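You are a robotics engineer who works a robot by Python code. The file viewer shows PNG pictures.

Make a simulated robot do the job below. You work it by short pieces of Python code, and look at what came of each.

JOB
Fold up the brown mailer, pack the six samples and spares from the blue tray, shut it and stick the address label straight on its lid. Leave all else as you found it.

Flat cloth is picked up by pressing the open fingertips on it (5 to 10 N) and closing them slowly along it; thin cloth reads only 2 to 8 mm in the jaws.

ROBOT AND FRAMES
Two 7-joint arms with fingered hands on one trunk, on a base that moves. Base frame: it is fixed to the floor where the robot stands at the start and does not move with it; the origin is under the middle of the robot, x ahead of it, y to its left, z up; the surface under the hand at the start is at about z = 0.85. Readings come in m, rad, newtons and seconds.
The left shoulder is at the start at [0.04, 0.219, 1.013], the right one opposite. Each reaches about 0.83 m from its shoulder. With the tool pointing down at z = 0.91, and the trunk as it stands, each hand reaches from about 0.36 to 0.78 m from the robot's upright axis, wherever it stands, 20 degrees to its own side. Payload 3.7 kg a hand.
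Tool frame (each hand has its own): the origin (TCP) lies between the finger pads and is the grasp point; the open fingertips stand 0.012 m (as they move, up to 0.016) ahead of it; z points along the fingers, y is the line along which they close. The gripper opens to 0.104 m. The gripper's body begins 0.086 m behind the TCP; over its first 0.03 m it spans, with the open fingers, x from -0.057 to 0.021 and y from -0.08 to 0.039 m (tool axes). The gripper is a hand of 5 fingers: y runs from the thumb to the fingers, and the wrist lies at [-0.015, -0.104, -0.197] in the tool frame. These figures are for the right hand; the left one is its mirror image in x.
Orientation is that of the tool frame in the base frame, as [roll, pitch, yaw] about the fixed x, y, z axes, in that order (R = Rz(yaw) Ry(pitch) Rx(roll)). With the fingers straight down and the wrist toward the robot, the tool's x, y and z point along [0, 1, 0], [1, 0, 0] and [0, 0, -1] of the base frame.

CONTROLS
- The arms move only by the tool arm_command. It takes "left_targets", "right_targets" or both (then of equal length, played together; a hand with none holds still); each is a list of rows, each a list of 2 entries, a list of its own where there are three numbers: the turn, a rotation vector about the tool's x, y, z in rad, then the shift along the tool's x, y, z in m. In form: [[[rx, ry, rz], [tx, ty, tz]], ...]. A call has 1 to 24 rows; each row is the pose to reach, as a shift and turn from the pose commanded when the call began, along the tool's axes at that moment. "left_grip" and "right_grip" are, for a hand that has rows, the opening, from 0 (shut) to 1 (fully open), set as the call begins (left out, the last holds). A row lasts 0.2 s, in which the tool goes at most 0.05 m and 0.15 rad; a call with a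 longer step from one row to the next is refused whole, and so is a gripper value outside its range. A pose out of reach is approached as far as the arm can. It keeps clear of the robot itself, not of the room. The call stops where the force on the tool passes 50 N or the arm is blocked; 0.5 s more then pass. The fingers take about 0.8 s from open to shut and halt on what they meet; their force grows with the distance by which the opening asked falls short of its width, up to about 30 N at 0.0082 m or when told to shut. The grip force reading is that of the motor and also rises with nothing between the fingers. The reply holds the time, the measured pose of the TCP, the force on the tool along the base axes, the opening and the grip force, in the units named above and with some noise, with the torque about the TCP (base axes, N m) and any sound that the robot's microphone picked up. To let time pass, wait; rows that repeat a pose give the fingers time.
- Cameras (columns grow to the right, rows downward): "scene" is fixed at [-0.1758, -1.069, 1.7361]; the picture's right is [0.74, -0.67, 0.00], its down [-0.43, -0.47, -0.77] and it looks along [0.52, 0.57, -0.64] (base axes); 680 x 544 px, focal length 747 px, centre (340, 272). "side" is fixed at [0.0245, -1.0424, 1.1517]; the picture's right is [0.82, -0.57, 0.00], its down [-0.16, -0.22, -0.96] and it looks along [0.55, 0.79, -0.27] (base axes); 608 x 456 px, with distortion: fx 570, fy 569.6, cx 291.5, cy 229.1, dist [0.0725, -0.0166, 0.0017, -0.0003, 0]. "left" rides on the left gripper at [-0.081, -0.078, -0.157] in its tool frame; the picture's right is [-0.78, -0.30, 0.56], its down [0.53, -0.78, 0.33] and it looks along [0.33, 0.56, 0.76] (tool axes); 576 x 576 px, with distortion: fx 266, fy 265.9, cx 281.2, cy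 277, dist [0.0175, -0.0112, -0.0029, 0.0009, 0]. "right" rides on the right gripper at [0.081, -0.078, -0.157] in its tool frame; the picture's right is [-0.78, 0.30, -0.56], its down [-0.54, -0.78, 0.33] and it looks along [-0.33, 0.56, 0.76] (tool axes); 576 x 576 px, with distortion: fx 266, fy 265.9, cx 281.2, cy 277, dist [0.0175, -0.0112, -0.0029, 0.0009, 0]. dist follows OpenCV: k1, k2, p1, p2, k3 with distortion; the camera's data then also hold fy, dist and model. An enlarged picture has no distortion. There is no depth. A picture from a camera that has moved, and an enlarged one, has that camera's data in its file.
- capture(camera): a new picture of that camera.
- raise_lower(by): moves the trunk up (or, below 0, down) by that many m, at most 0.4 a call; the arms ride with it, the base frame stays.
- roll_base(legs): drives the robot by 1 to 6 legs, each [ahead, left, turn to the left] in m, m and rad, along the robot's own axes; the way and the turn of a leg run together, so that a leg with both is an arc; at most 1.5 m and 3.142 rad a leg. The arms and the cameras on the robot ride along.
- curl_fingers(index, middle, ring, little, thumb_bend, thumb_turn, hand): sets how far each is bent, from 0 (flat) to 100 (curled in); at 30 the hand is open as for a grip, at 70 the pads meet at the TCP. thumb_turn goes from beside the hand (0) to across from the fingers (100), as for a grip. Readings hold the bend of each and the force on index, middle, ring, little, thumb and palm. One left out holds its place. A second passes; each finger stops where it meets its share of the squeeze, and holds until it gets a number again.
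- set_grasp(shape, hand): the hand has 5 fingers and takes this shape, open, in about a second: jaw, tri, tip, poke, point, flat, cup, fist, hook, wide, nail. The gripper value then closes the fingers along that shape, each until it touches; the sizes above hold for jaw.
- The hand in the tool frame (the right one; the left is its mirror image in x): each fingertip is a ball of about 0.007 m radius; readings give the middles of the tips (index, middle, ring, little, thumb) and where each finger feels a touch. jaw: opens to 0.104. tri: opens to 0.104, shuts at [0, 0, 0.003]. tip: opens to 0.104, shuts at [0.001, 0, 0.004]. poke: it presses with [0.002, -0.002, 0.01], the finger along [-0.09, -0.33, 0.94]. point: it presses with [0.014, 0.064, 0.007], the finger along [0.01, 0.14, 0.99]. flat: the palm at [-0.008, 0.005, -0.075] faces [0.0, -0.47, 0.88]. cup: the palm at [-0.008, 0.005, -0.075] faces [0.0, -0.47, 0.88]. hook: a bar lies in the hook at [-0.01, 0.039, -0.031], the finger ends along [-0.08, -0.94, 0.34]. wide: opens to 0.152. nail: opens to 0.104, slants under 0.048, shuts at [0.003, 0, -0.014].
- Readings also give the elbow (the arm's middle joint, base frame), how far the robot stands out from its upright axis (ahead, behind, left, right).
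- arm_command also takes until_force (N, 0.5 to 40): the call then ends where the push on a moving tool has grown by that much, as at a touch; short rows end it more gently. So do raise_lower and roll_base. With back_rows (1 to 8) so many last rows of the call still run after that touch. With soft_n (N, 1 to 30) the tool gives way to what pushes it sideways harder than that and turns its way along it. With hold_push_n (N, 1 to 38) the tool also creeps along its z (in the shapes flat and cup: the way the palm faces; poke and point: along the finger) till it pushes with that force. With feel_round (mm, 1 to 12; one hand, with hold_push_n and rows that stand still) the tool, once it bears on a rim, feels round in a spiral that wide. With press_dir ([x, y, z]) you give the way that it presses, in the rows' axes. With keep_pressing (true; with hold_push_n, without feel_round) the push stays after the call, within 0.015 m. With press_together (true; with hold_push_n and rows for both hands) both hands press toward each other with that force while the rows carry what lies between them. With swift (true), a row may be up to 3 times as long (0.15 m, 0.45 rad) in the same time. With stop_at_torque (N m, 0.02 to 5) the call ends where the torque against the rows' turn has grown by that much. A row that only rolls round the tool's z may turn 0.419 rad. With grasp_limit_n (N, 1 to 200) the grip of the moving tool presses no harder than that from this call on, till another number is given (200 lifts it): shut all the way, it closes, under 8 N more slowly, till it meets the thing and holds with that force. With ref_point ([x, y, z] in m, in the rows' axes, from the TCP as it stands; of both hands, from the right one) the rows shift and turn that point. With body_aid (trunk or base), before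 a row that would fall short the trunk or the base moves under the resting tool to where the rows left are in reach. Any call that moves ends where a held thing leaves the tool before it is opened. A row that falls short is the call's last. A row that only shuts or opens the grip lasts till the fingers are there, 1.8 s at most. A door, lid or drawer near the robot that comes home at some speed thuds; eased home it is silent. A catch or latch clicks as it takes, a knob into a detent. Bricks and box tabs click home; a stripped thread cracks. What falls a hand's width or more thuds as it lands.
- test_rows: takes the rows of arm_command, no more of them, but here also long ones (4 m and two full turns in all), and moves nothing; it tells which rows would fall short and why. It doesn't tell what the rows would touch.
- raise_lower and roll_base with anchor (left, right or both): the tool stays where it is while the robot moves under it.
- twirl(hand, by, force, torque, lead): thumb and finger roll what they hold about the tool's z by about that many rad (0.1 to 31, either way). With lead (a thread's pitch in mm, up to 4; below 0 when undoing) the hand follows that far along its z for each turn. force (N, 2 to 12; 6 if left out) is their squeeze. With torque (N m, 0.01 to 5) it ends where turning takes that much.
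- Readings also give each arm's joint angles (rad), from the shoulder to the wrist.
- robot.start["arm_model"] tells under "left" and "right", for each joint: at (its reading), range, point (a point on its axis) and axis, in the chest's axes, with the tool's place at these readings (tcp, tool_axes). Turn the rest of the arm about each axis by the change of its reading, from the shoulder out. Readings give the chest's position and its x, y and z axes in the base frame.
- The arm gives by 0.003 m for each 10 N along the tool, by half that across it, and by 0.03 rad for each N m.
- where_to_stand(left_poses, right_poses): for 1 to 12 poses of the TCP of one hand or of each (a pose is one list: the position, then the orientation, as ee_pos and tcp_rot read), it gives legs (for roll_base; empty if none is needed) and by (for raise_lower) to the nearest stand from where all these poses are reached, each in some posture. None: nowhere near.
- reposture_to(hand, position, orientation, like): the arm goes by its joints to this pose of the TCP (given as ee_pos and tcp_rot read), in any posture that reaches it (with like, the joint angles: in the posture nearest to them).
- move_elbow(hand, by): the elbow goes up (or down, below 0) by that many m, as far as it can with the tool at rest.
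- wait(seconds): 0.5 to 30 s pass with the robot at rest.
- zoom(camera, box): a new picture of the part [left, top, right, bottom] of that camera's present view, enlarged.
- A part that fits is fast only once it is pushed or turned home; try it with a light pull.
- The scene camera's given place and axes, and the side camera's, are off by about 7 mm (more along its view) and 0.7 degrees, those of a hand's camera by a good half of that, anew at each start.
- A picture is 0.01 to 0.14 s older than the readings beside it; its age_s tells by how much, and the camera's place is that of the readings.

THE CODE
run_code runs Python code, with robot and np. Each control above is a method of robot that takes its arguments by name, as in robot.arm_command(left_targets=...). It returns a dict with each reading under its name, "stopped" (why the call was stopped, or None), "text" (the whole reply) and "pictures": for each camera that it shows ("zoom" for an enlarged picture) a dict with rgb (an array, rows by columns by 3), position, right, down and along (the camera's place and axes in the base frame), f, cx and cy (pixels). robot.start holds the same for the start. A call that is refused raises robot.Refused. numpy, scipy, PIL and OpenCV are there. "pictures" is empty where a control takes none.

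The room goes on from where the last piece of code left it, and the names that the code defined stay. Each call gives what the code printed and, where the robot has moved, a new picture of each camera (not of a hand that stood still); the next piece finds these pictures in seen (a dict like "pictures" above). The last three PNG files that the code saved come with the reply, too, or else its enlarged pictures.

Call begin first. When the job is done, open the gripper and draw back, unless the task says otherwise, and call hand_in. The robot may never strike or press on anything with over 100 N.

Request:
begin()

```text
The code runs in /workdir/runs/start0.
t: 0.0
left_ee_pos: [0.4253, -0.0243, 1.0392]
left_tcp_rot: [-3.141, 0.0, 1.573]
left_ft_force: [0.0, 0.7, 0.4]
left_wrist_torque: [0.0, 0.03, -0.01]
left_finger_gap: 0.1035
left_gripper_force: 0.1
left_shape: jaw
left_bend: [30.0, 30.0, 30.0, 30.0, 30.0, 97.0]
left_finger forces: [0.0, 0.0, 0.1, 0.0, 0.1, 0.1]
left_fingertips: [[-0.0067, 0.0588, 0.0029], [0.0112, 0.0587, 0.0046], [0.0275, 0.06, -0.0004], [0.0439, 0.0568, -0.0188], [0.0003, -0.0593, 0.0021]]
left_joint angles: [2.033, 0.239, -1.325, 1.738, 1.426, -1.796, 1.464]
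left_elbow: [0.3181, 0.2761, 1.1561]
right_ee_pos: [0.3283, -0.4907, 1.1183]
right_tcp_rot: [3.141, -0.002, 1.569]
right_ft_force: [0.2, 0.2, -0.8]
right_wrist_torque: [0.0, 0.0, -0.04]
right_finger_gap: 0.1036
right_gripper_force: 0.0
right_shape: jaw
right_bend: [30.0, 30.0, 30.0, 30.0, 30.0, 97.0]
right_finger forces: [0.1, 0.0, 0.1, 0.0, 0.1, 0.0]
right_fingertips: [[0.0061, 0.0579, 0.0025], [-0.0111, 0.0595, 0.0039], [-0.0278, 0.0593, 0.0005], [-0.043, 0.0573, -0.0196], [-0.0004, -0.059, 0.0018]]
right_joint angles: [0.499, 1.943, 0.206, 1.599, 1.939, -1.606, 0.099]
right_elbow: [-0.0043, -0.5118, 1.1244]
trunk travel left (down, up): [-0.25, 0.221]
robot x, y, heading: [-0.0008, -0.0009, -0.004]
stands out: [0.501, 0.419, 0.332, 0.58]
chest position: [0.0016, -0.0015, 1.0122]
chest axes: [[1.0, 0.0, -0.0003], [0.0, 1.0, 0.0021], [0.0003, -0.0021, 1.0]]
at 0 s; pictures: scene, right, left, side
```

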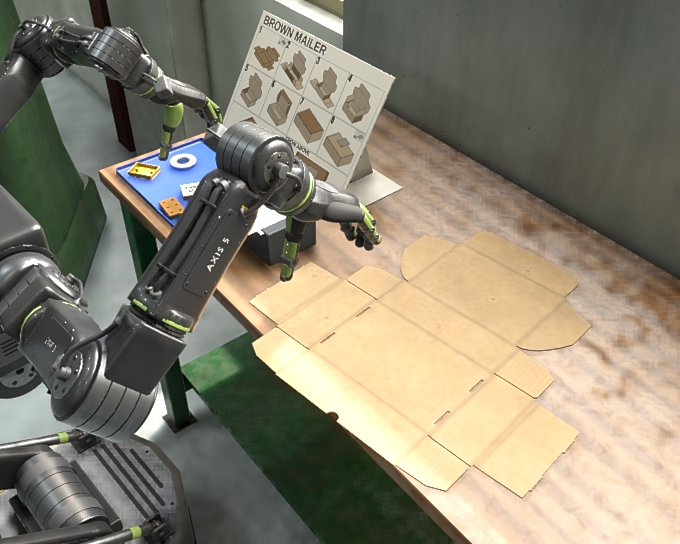

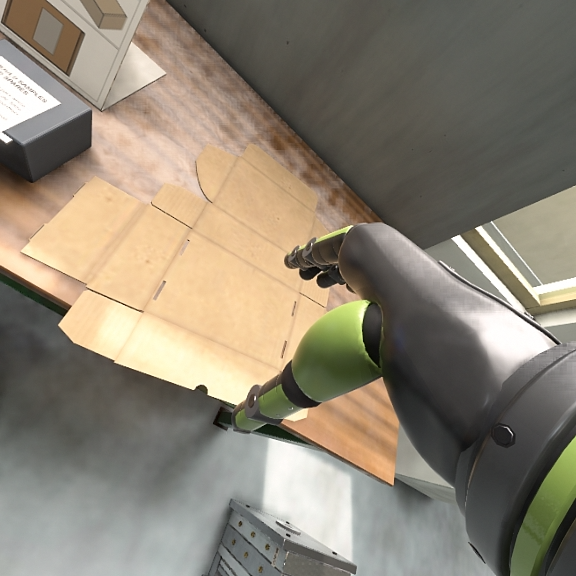

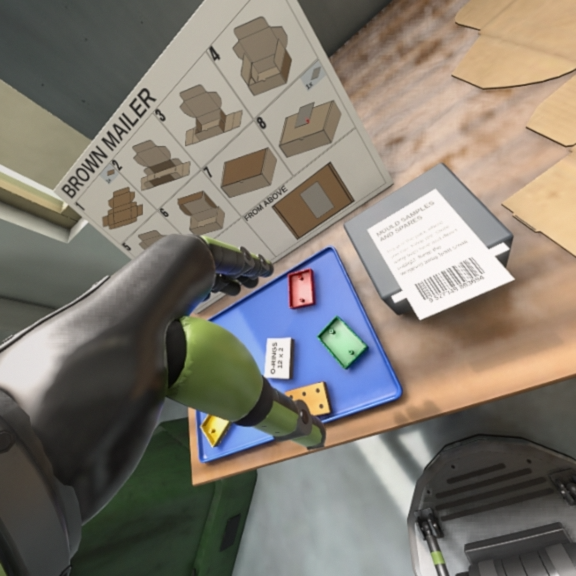

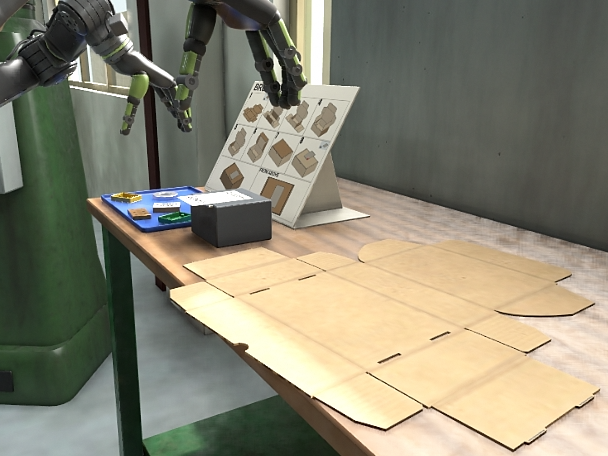

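```python
import os, json
from PIL import Image
print(os.getcwd(), os.listdir('.'))
print(robot.start.keys())
print(robot.start['arm_model'])
for k,v in robot.start['pictures'].items():
    print(k, {a:(b if a!='rgb' else b.shape) for a,b in v.items()})
def sv(r,name,cam='zoom'):
    Image.fromarray(r['pictures'][cam]['rgb']).save(name)
r=robot.zoom(camera='scene',box=[210,0,410,200]); sv(r,'a.png'); print(r['text'])
r=robot.zoom(camera='left',box=[50,0,400,300]); sv(r,'b.png')
r=robot.zoom(camera='side',box=[200,70,380,240]); sv(r,'c.png')
```

```text
/workdir/runs/start0 ['now.json', '.link', '.new', '.mark', '.shown', 'printed.txt', 'pics']
dict_keys(['stopped', 'text', 't', 'left_ee_pos', 'left_tcp_rot', 'left_ft_force', 'left_wrist_torque', 'left_finger_gap', 'left_gripper_force', 'left_shape', 'left_bend', 'left_finger forces', 'left_fingertips', 'left_joint angles', 'left_elbow', 'right_ee_pos', 'right_tcp_rot', 'right_ft_force', 'right_wrist_torque', 'right_finger_gap', 'right_gripper_force', 'right_shape', 'right_bend', 'right_finger forces', 'right_fingertips', 'right_joint angles', 'right_elbow', 'trunk travel left (down, up)', 'robot x, y, heading', 'stands out', 'chest position', 'chest axes', 'pictures', 'arm_model'])
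{'left': {'at': [2.03418, 0.23876, -1.32558, 1.7387, 1.42593, -1.79594, 1.46416], 'range': [[-1.15192, 2.96706], [-0.40143, 2.56563], [-2.56563, 2.56563], [0.03491, 2.51327], [-2.86234, 2.86234], [-2.00713, 2.00713], [-3.00197, 3.00197]], 'point': [[0.0397, 0.1528, 0.0003], [0.0397, 0.2213, 0.0001], [0.1224, 0.2439, 0.0414], [0.3173, 0.2777, 0.1442], [0.33, 0.1885, 0.1768], [0.3201, -0.0043, 0.2255], [0.3532, -0.0044, 0.1816]], 'axis': [[0.0, -1.0, 0.0021], [-0.4472, 0.0019, 0.8944], [-0.8691, -0.2373, -0.434], [0.4852, -0.2377, -0.8415], [0.05, 0.9683, -0.2447], [-0.7938, -0.1101, -0.5981], [-0.6019, 0.0022, 0.7985]], 'slides': [False, False, False, False, False, False, False], 'tcp': [0.4246, -0.0199, 0.0284], 'tool_axes': [[-0.0016, 1.0, -0.004], [1.0, 0.0016, 0.0002], [0.0002, -0.004, -1.0]]}, 'right': {'at': [0.49916, 1.9422, 0.20543, 1.5982, 1.93854, -1.60623, 0.09913], 'range': [[-1.15192, 2.96706], [-0.40143, 2.56563], [-2.56563, 2.56563], [0.03491, 2.51327], [-2.86234, 2.86234], [-2.00713, 2.00713], [-3.00197, 3.00197]], 'point': [[0.0397, -0.1485, 0.0009], [0.0397, -0.217, 0.0011], [0.0231, -0.3056, 0.0316], [-0.0001, -0.5108, 0.1155], [0.0692, -0.52, 0.1809], [0.2231, -0.4999, 0.3057], [0.2562, -0.5, 0.2618]], 'axis': [[0.0, -1.0, 0.0021], [-0.8778, -0.001, -0.479], [-0.1738, -0.9311, 0.3206], [-0.616, 0.3568, 0.7023], [0.7728, 0.1009, 0.6266], [0.079, -0.9949, 0.0628], [0.602, -0.0027, -0.7985]], 'slides': [False, False, False, False, False, False, False], 'tcp': [0.3276, -0.4855, 0.1084], 'tool_axes': [[0.0, 1.0, -0.0033], [1.0, 0.0, 0.0002], [0.0002, -0.0033, -1.0]]}}
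scene {'position': array([-0.1758, -1.069 ,  1.7361]), 'right': array([ 0.74  , -0.6726,  0.    ]), 'down': array([-0.431 , -0.4742, -0.7677]), 'along': array([ 0.5163,  0.5681, -0.6408]), 'f': 747.3, 'cx': 340.0, 'cy': 272.0, 'age_s': 0.101, 'rgb': (544, 680, 3)}
right {'position': array([ 0.251 , -0.4094,  1.274 ]), 'right': array([ 0.2944, -0.7768,  0.5566]), 'down': array([-0.7778, -0.5332, -0.3329]), 'along': array([ 0.5554, -0.3349, -0.7612]), 'f': 266.0, 'cx': 281.2, 'cy': 277.0, 'fy': 265.9, 'dist': array([ 0.0175, -0.0112, -0.0029,  0.0009,  0.    ]), 'model': 'radial', 'age_s': 0.08, 'rgb': (576, 576, 3)}
left {'position': array([ 0.3483, -0.106 ,  1.197 ]), 'right': array([-0.2948, -0.7768, -0.5566]), 'down': array([-0.778 ,  0.5333, -0.3322]), 'along': array([ 0.5549,  0.3351, -0.7614]), 'f': 266.0, 'cx': 281.2, 'cy': 277.0, 'fy': 265.9, 'dist': array([ 0.0175, -0.0112, -0.0029,  0.0009,  0.    ]), 'model': 'radial', 'age_s': 0.079, 'rgb': (576, 576, 3)}
side {'position': array([ 0.0245, -1.0424,  1.1517]), 'right': array([ 0.8183, -0.5747,  0.    ]), 'down': array([-0.1569, -0.2234, -0.962 ]), 'along': array([ 0.5529,  0.7873, -0.273 ]), 'f': 570.0, 'cx': 291.5, 'cy': 229.1, 'fy': 569.6, 'dist': array([ 0.0725, -0.0166,  0.0017, -0.0003,  0.    ]), 'model': 'radial', 'age_s': 0.076, 'rgb': (456, 608, 3)}
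2.72 times; it has an f, cx and cy of its own
at 0 s; pictures: a.png, b.png, c.png
```

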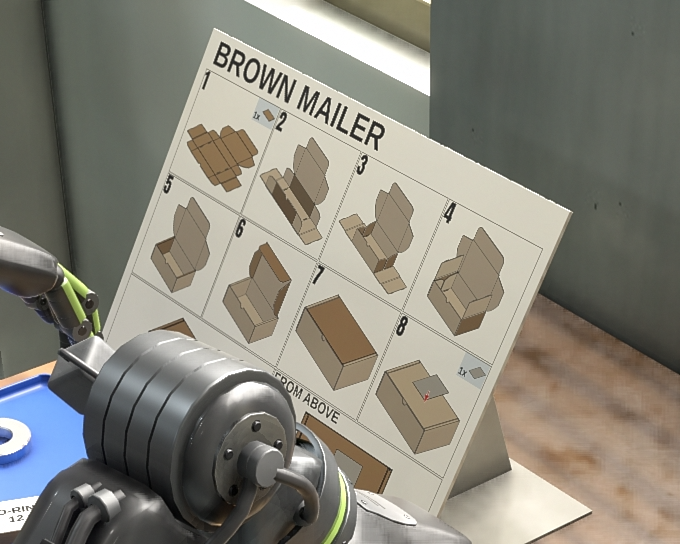

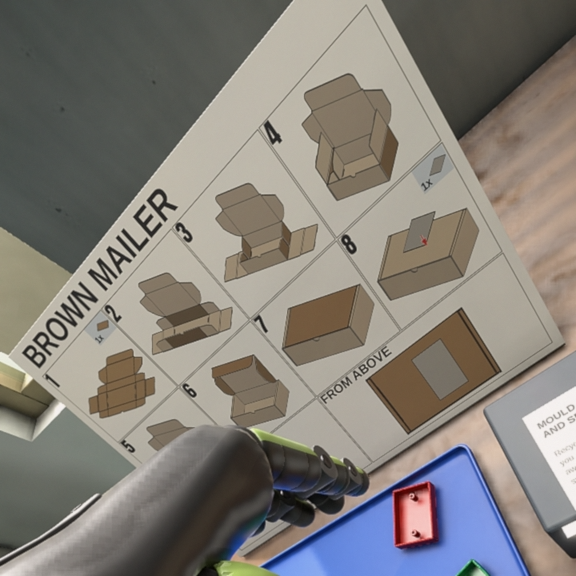

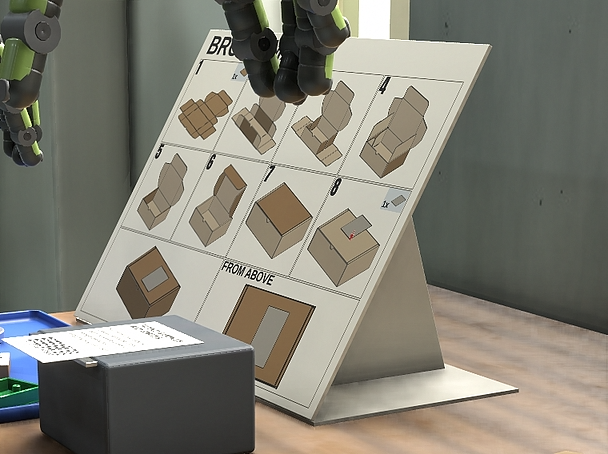

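```python
def zz(cam,box,name,scale=1):
    r=robot.zoom(camera=cam,box=box)
    im=Image.fromarray(r['pictures']['zoom']['rgb'])
    if scale!=1: im=im.resize((int(im.width*scale),int(im.height*scale)),Image.LANCZOS)
    im.save(name); return r['pictures']['zoom']
zz('scene',[240,35,320,99],'a.png',1.5)
zz('scene',[300,55,390,127],'b.png',1.5)
zz('scene',[235,65,345,153],'c.png',1.5)
```

```text
at 0 s; pictures: a.png, b.png, c.png
```

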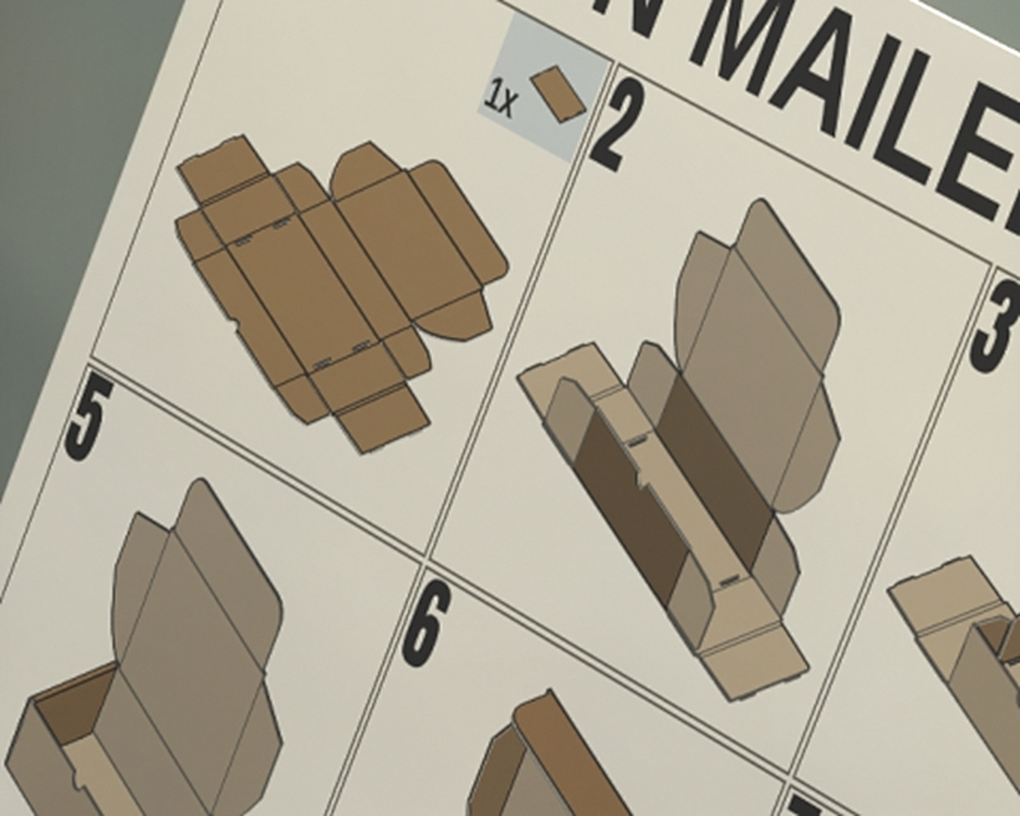

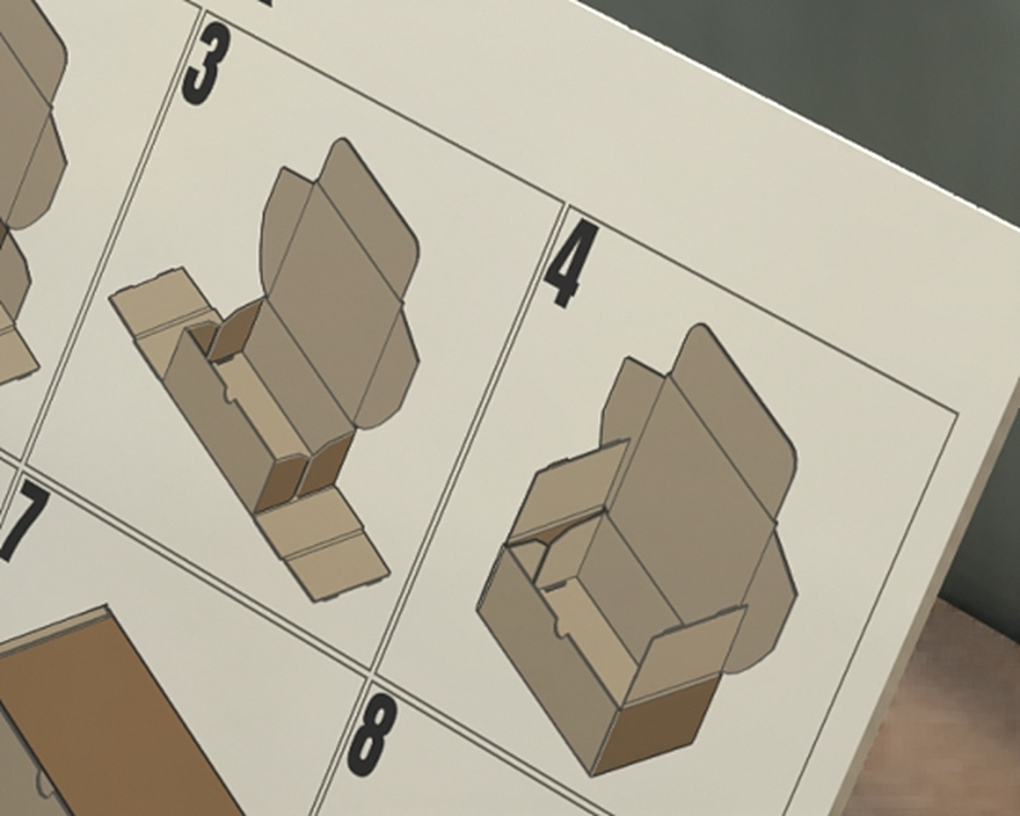

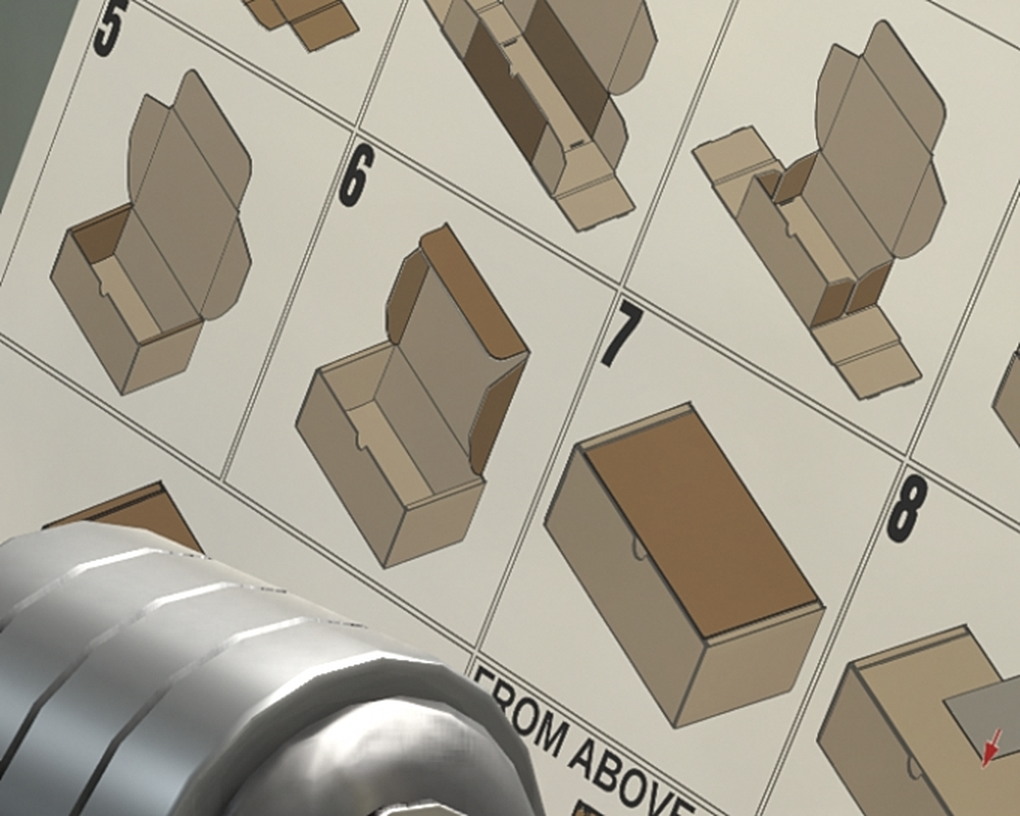

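```python
zz('left',[90,130,200,240],'a.png',1.5)
zz('left',[170,10,310,150],'b.png',1.5)
zz('left',[210,90,370,250],'c.png',1.5)
```

```text
at 0 s; pictures: a.png, b.png, c.png
```

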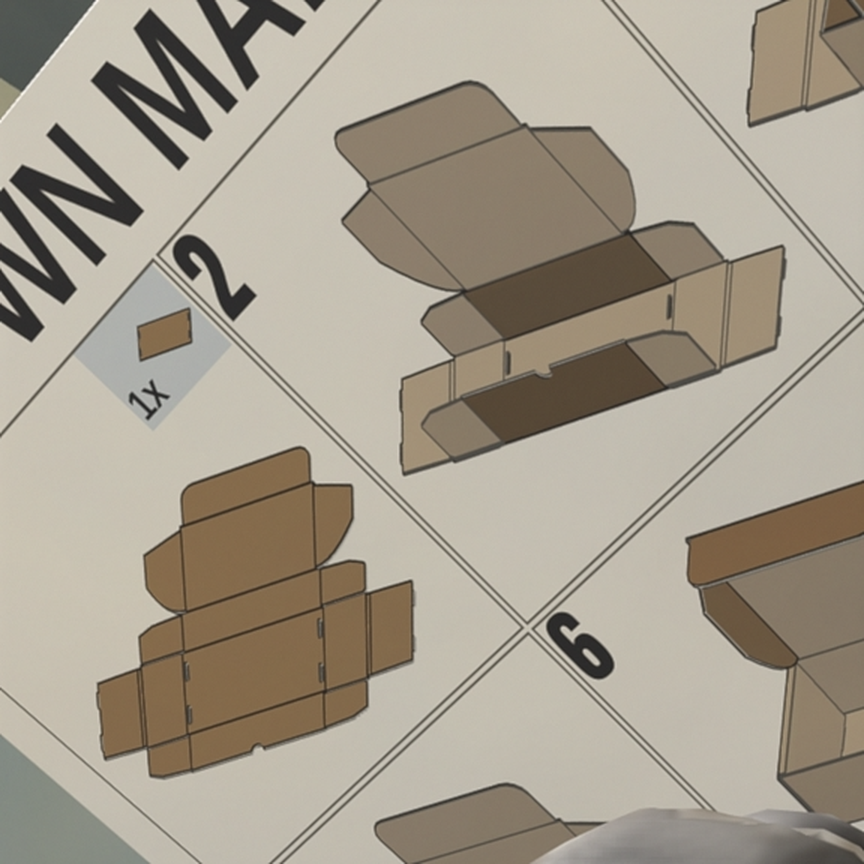

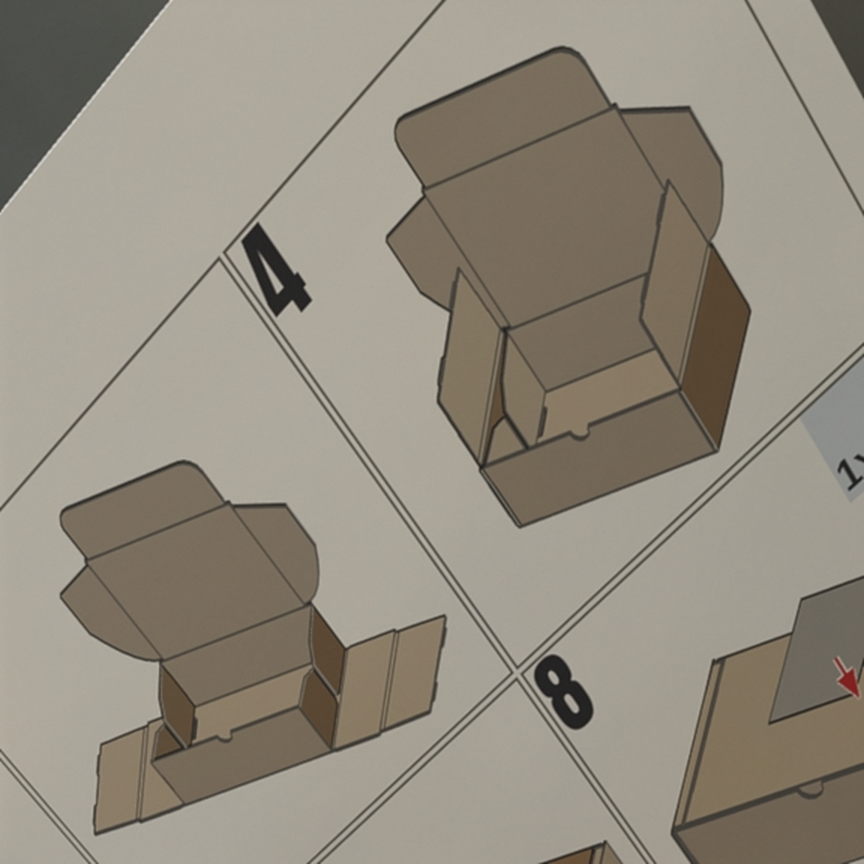

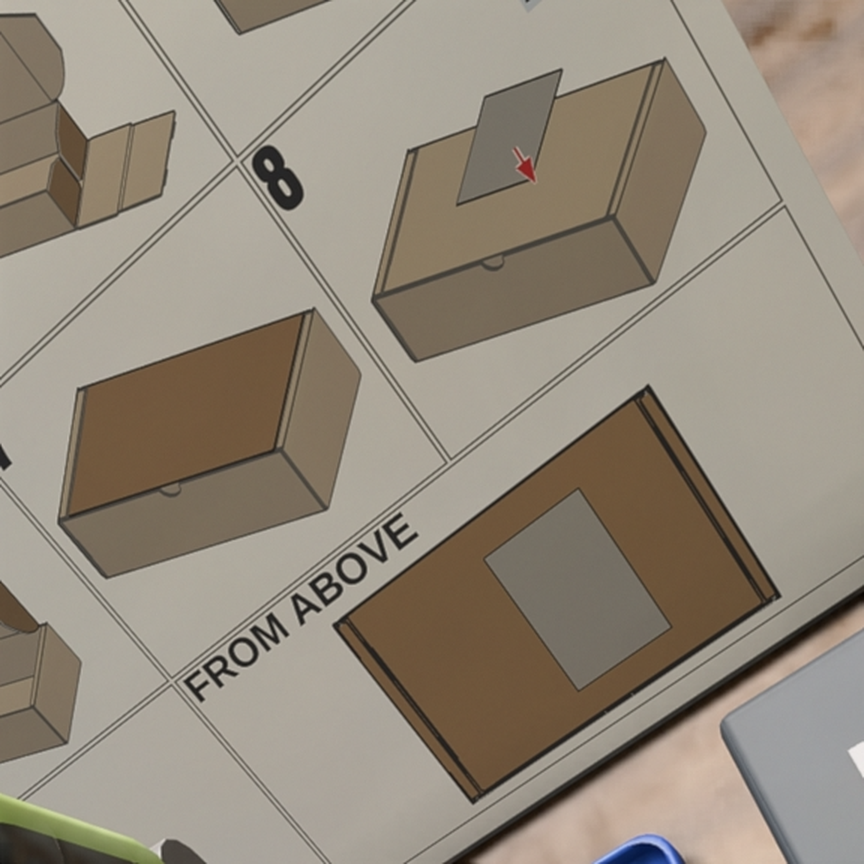

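```python
import cv2
from scipy.spatial.transform import Rotation as Rot
def project(p,P):
    P=np.asarray(P,float); d=P-np.asarray(p['position'])
    x=d@np.asarray(p['right']); y=d@np.asarray(p['down']); z=d@np.asarray(p['along'])
    x=x/z;y=y/z
    if p.get('dist') is not None:
        k1,k2,p1,p2,k3=p['dist']; r2=x*x+y*y; rad=1+k1*r2+k2*r2*r2+k3*r2**3
        x,y=x*rad+2*p1*x*y+p2*(r2+2*x*x), y*rad+p1*(r2+2*y*y)+2*p2*x*y
    return np.stack([p['f']*x+p['cx'],p.get('fy',p['f'])*y+p['cy']],-1)
def ray(p,u,v):
    if p.get('dist') is not None:
        K=np.array([[p['f'],0,p['cx']],[0,p.get('fy',p['f']),p['cy']],[0,0,1]])
        x,y=cv2.undistortPoints(np.array([[[u,v]]],float),K,np.array(p['dist']))[0,0]
    else: x=(u-p['cx'])/p['f']; y=(v-p['cy'])/p.get('fy',p['f'])
    d=x*np.asarray(p['right'])+y*np.asarray(p['down'])+np.asarray(p['along'])
    return np.asarray(p['position']),d/np.linalg.norm(d)
def onz(p,u,v,z):
    o,d=ray(p,u,v); return o+d*(z-o[2])/d[2]
def tri(*rs):
    A=np.zeros((3,3));b=np.zeros(3)
    for o,d in rs:
        M=np.eye(3)-np.outer(d,d);A+=M;b+=M@o
    P=np.linalg.solve(A,b)
    return P,[np.linalg.norm(np.cross(P-o,d)) for o,d in rs]
def ortho(p,xr,yr,z,res=0.001,grid=0.05,name=None):
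    # picture: up=+x, right=-y
    xs=np.arange(xr[1],xr[0],-res); ys=np.arange(yr[1],yr[0],-res)
    X,Y=np.meshgrid(xs,ys,indexing='ij'); P=np.stack([X,Y,np.full_like(X,z)],-1)
    uv=project(p,P).astype(np.float32)
    im=cv2.remap(p['rgb'],uv[...,0],uv[...,1],cv2.INTER_CUBIC)
    if grid:
        for x in np.arange(np.ceil(xr[0]/grid)*grid,xr[1],grid):
            r=int(round((xr[1]-x)/res)); cv2.line(im,(0,r),(12,r),(255,0,0),1); cv2.putText(im,'%.2f'%x,(14,r+4),0,0.4,(255,0,0),1)
            for y in np.arange(np.ceil(yr[0]/grid)*grid,yr[1],grid):
                c=int(round((yr[1]-y)/res)); cv2.drawMarker(im,(c,r),(0,0,255),cv2.MARKER_CROSS,5,1)
        for y in np.arange(np.ceil(yr[0]/grid)*grid,yr[1],grid):
            c=int(round((yr[1]-y)/res)); cv2.line(im,(c,0),(c,12),(255,0,0),1); cv2.putText(im,'%.2f'%y,(c-18,24),0,0.4,(255,0,0),1)
    if name: Image.fromarray(im).save(name)
    return im
S0=robot.start['pictures']
p=robot.zoom(camera='scene',box=[235,210,605,506])['pictures']['zoom']; PS0=p
ortho(p,(0.2,0.85),(-0.85,-0.1),0.853,0.0007,name='a.png')
p=robot.zoom(camera='right',box=[10,110,350,450])['pictures']['zoom']; PR0=p
ortho(p,(0.2,0.85),(-0.85,-0.1),0.853,0.0007,name='b.png')
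ortho(S0['scene'],(0.1,1.0),(-1.0,0.5),0.853,0.0013,grid=0.1,name='c.png')
```

```text
at 0 s; pictures: a.png, b.png, c.png
```

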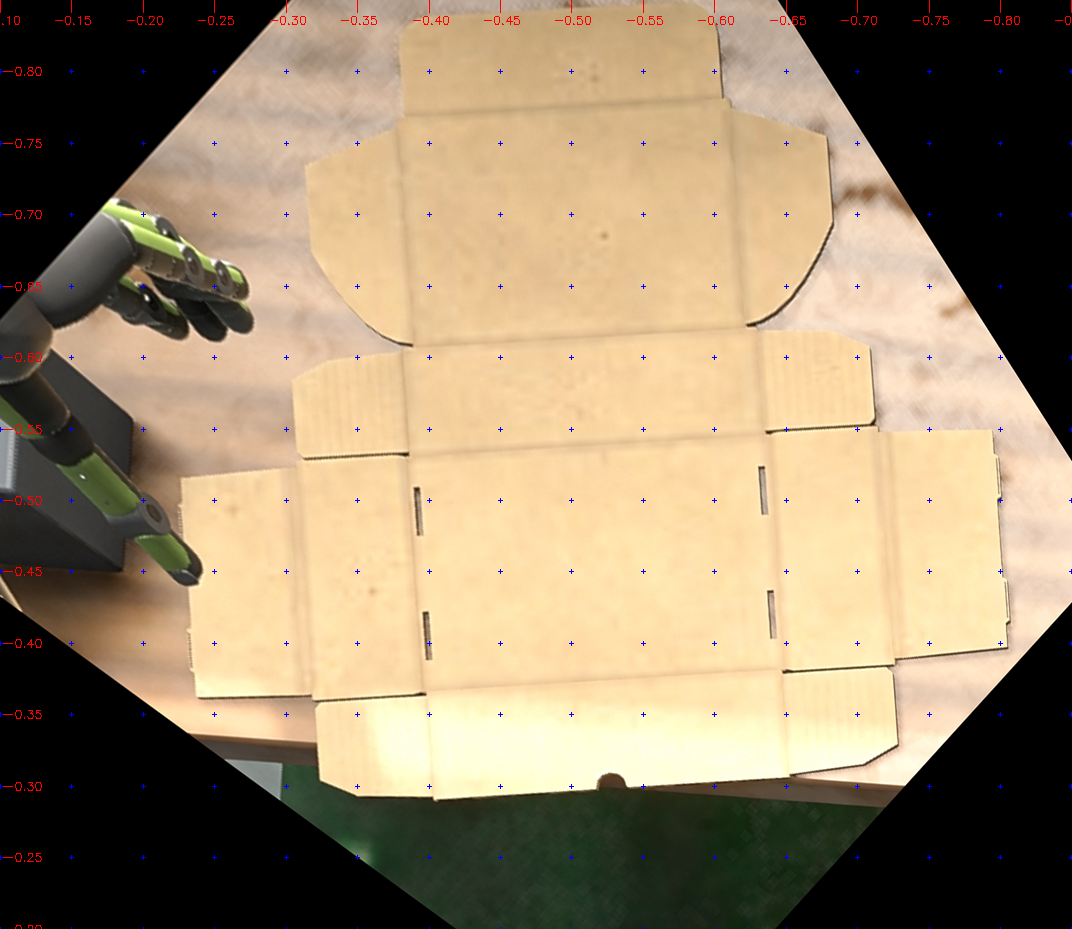

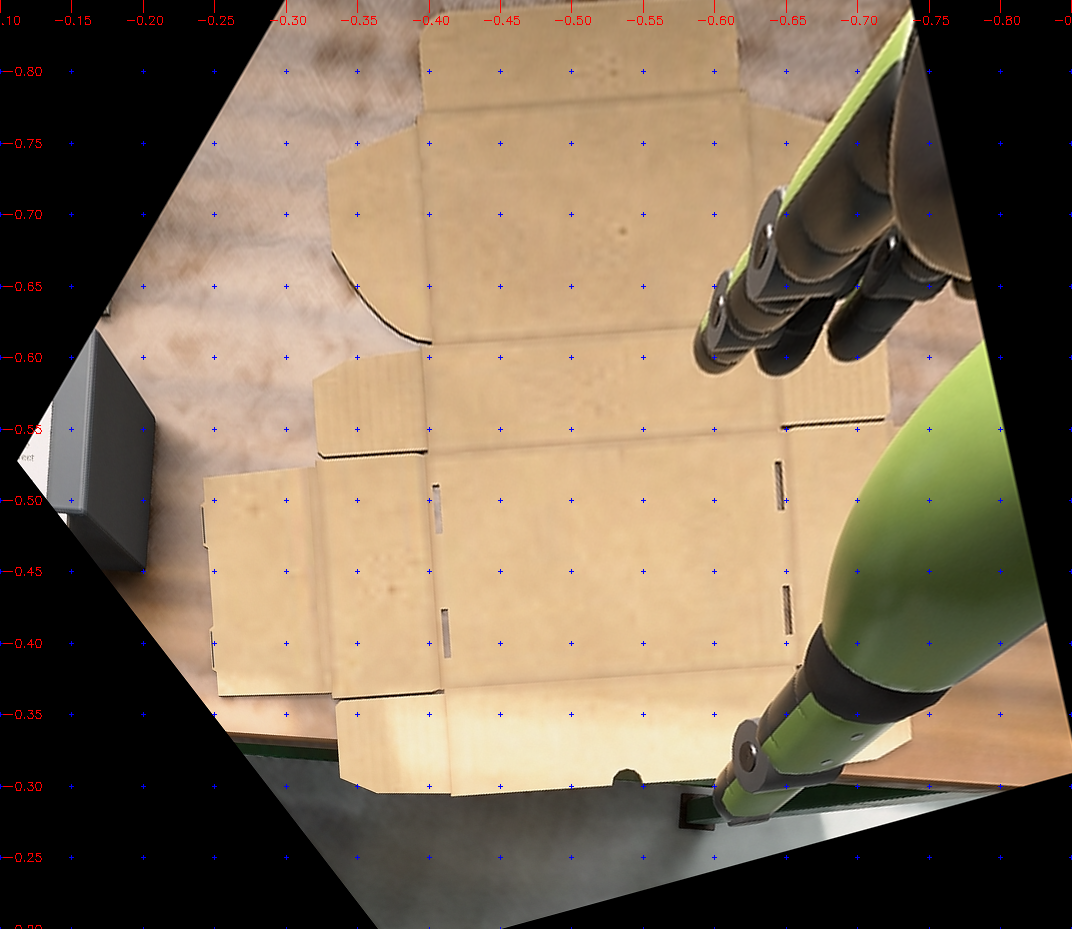

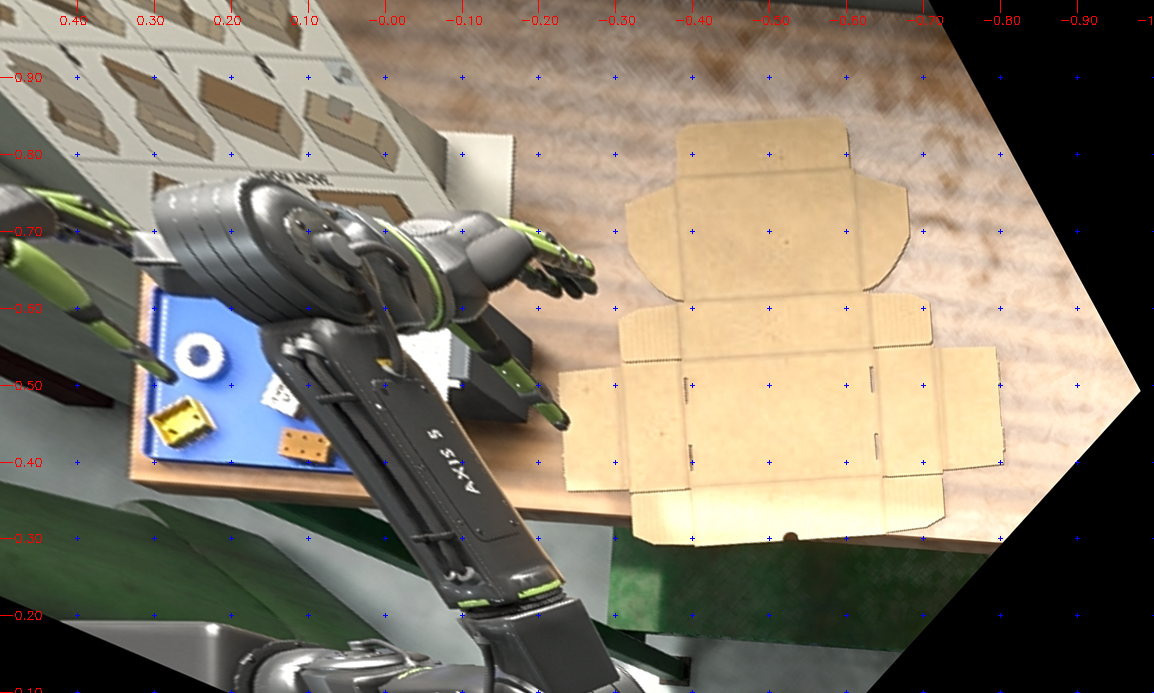

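```python
import time
zz('side',[440,240,608,366],'a.png',1.6)
zz('side',[160,225,400,405],'b.png',1.6)
zz('side',[360,290,608,456],'c.png',1.6)
```

```text
at 0 s; pictures: a.png, b.png, c.png
```

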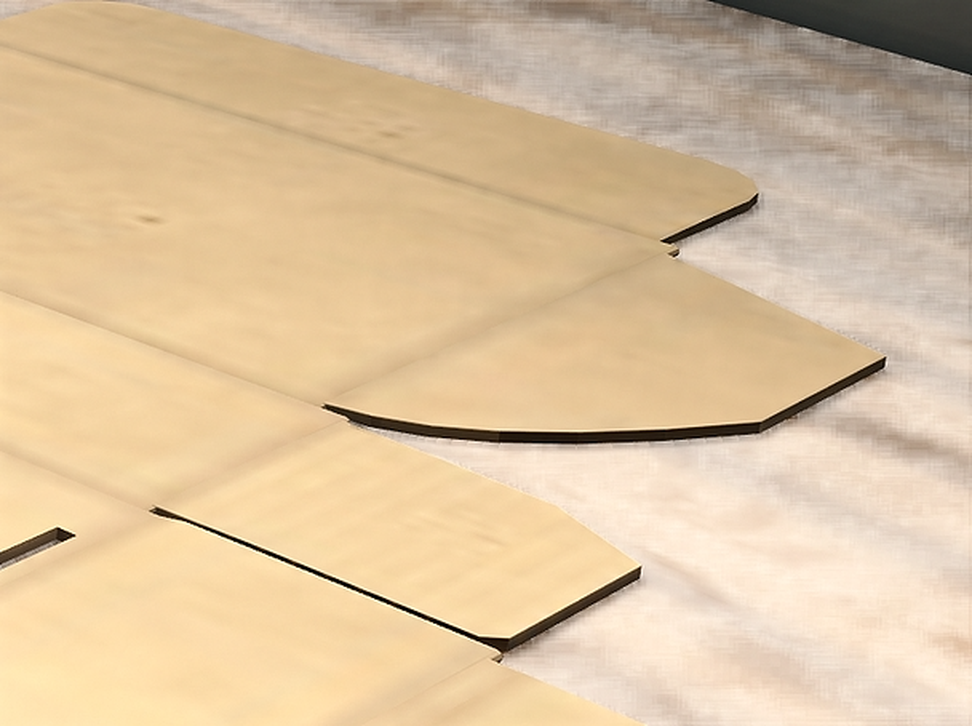

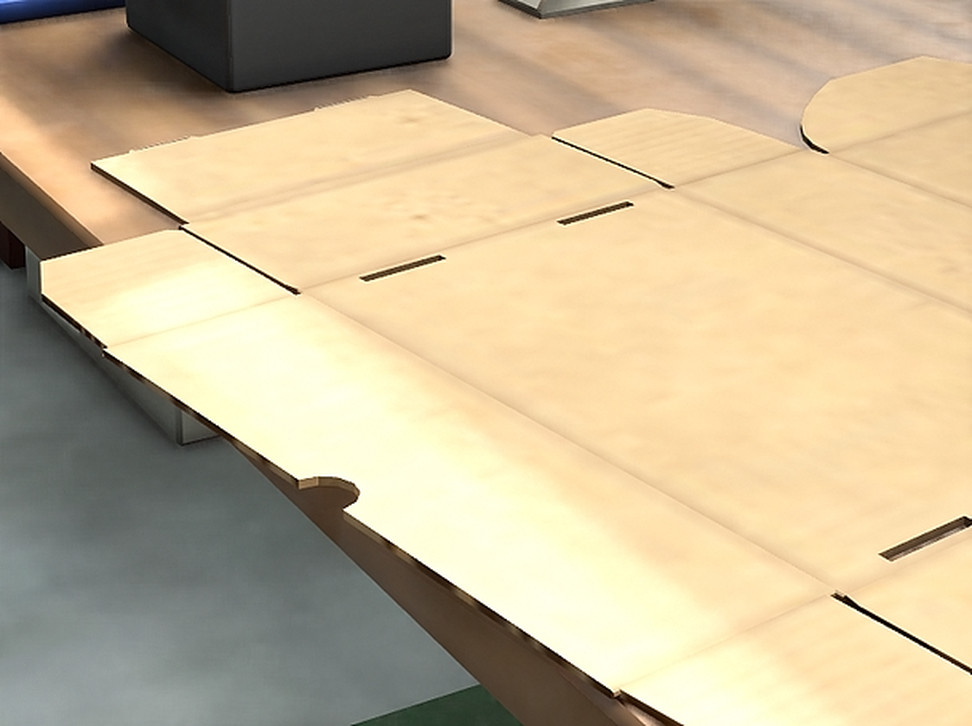

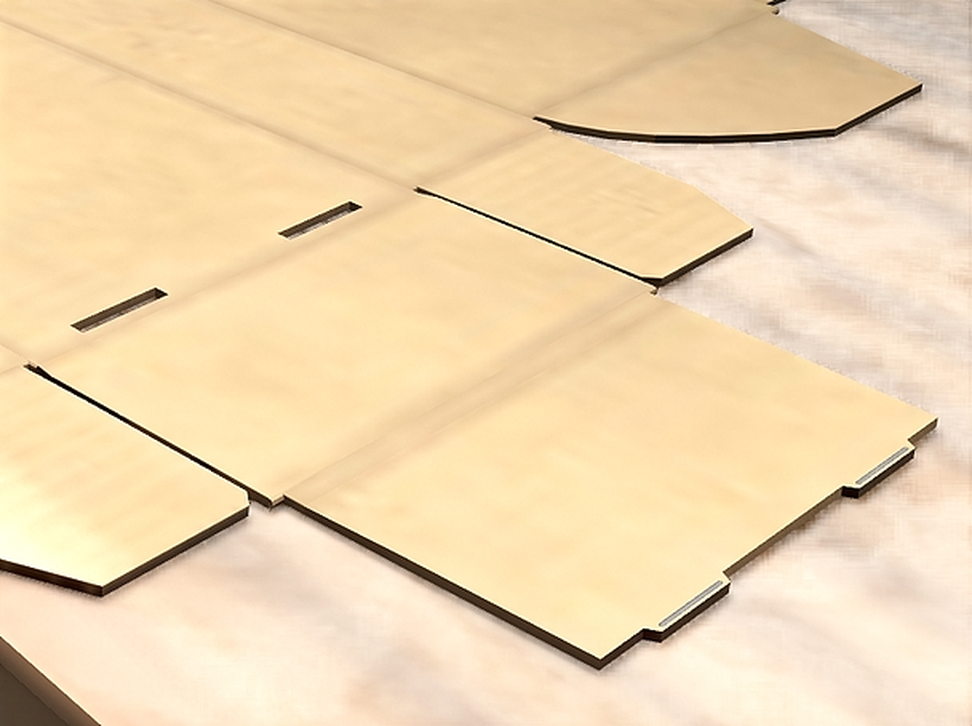

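```python
zz('side',[90,160,290,260],'a.png',1.6)
zz('left',[330,150,530,350],'b.png',1.5)
zz('left',[180,240,420,480],'c.png',1.5)
```

```text
at 0 s; pictures: a.png, b.png, c.png
```

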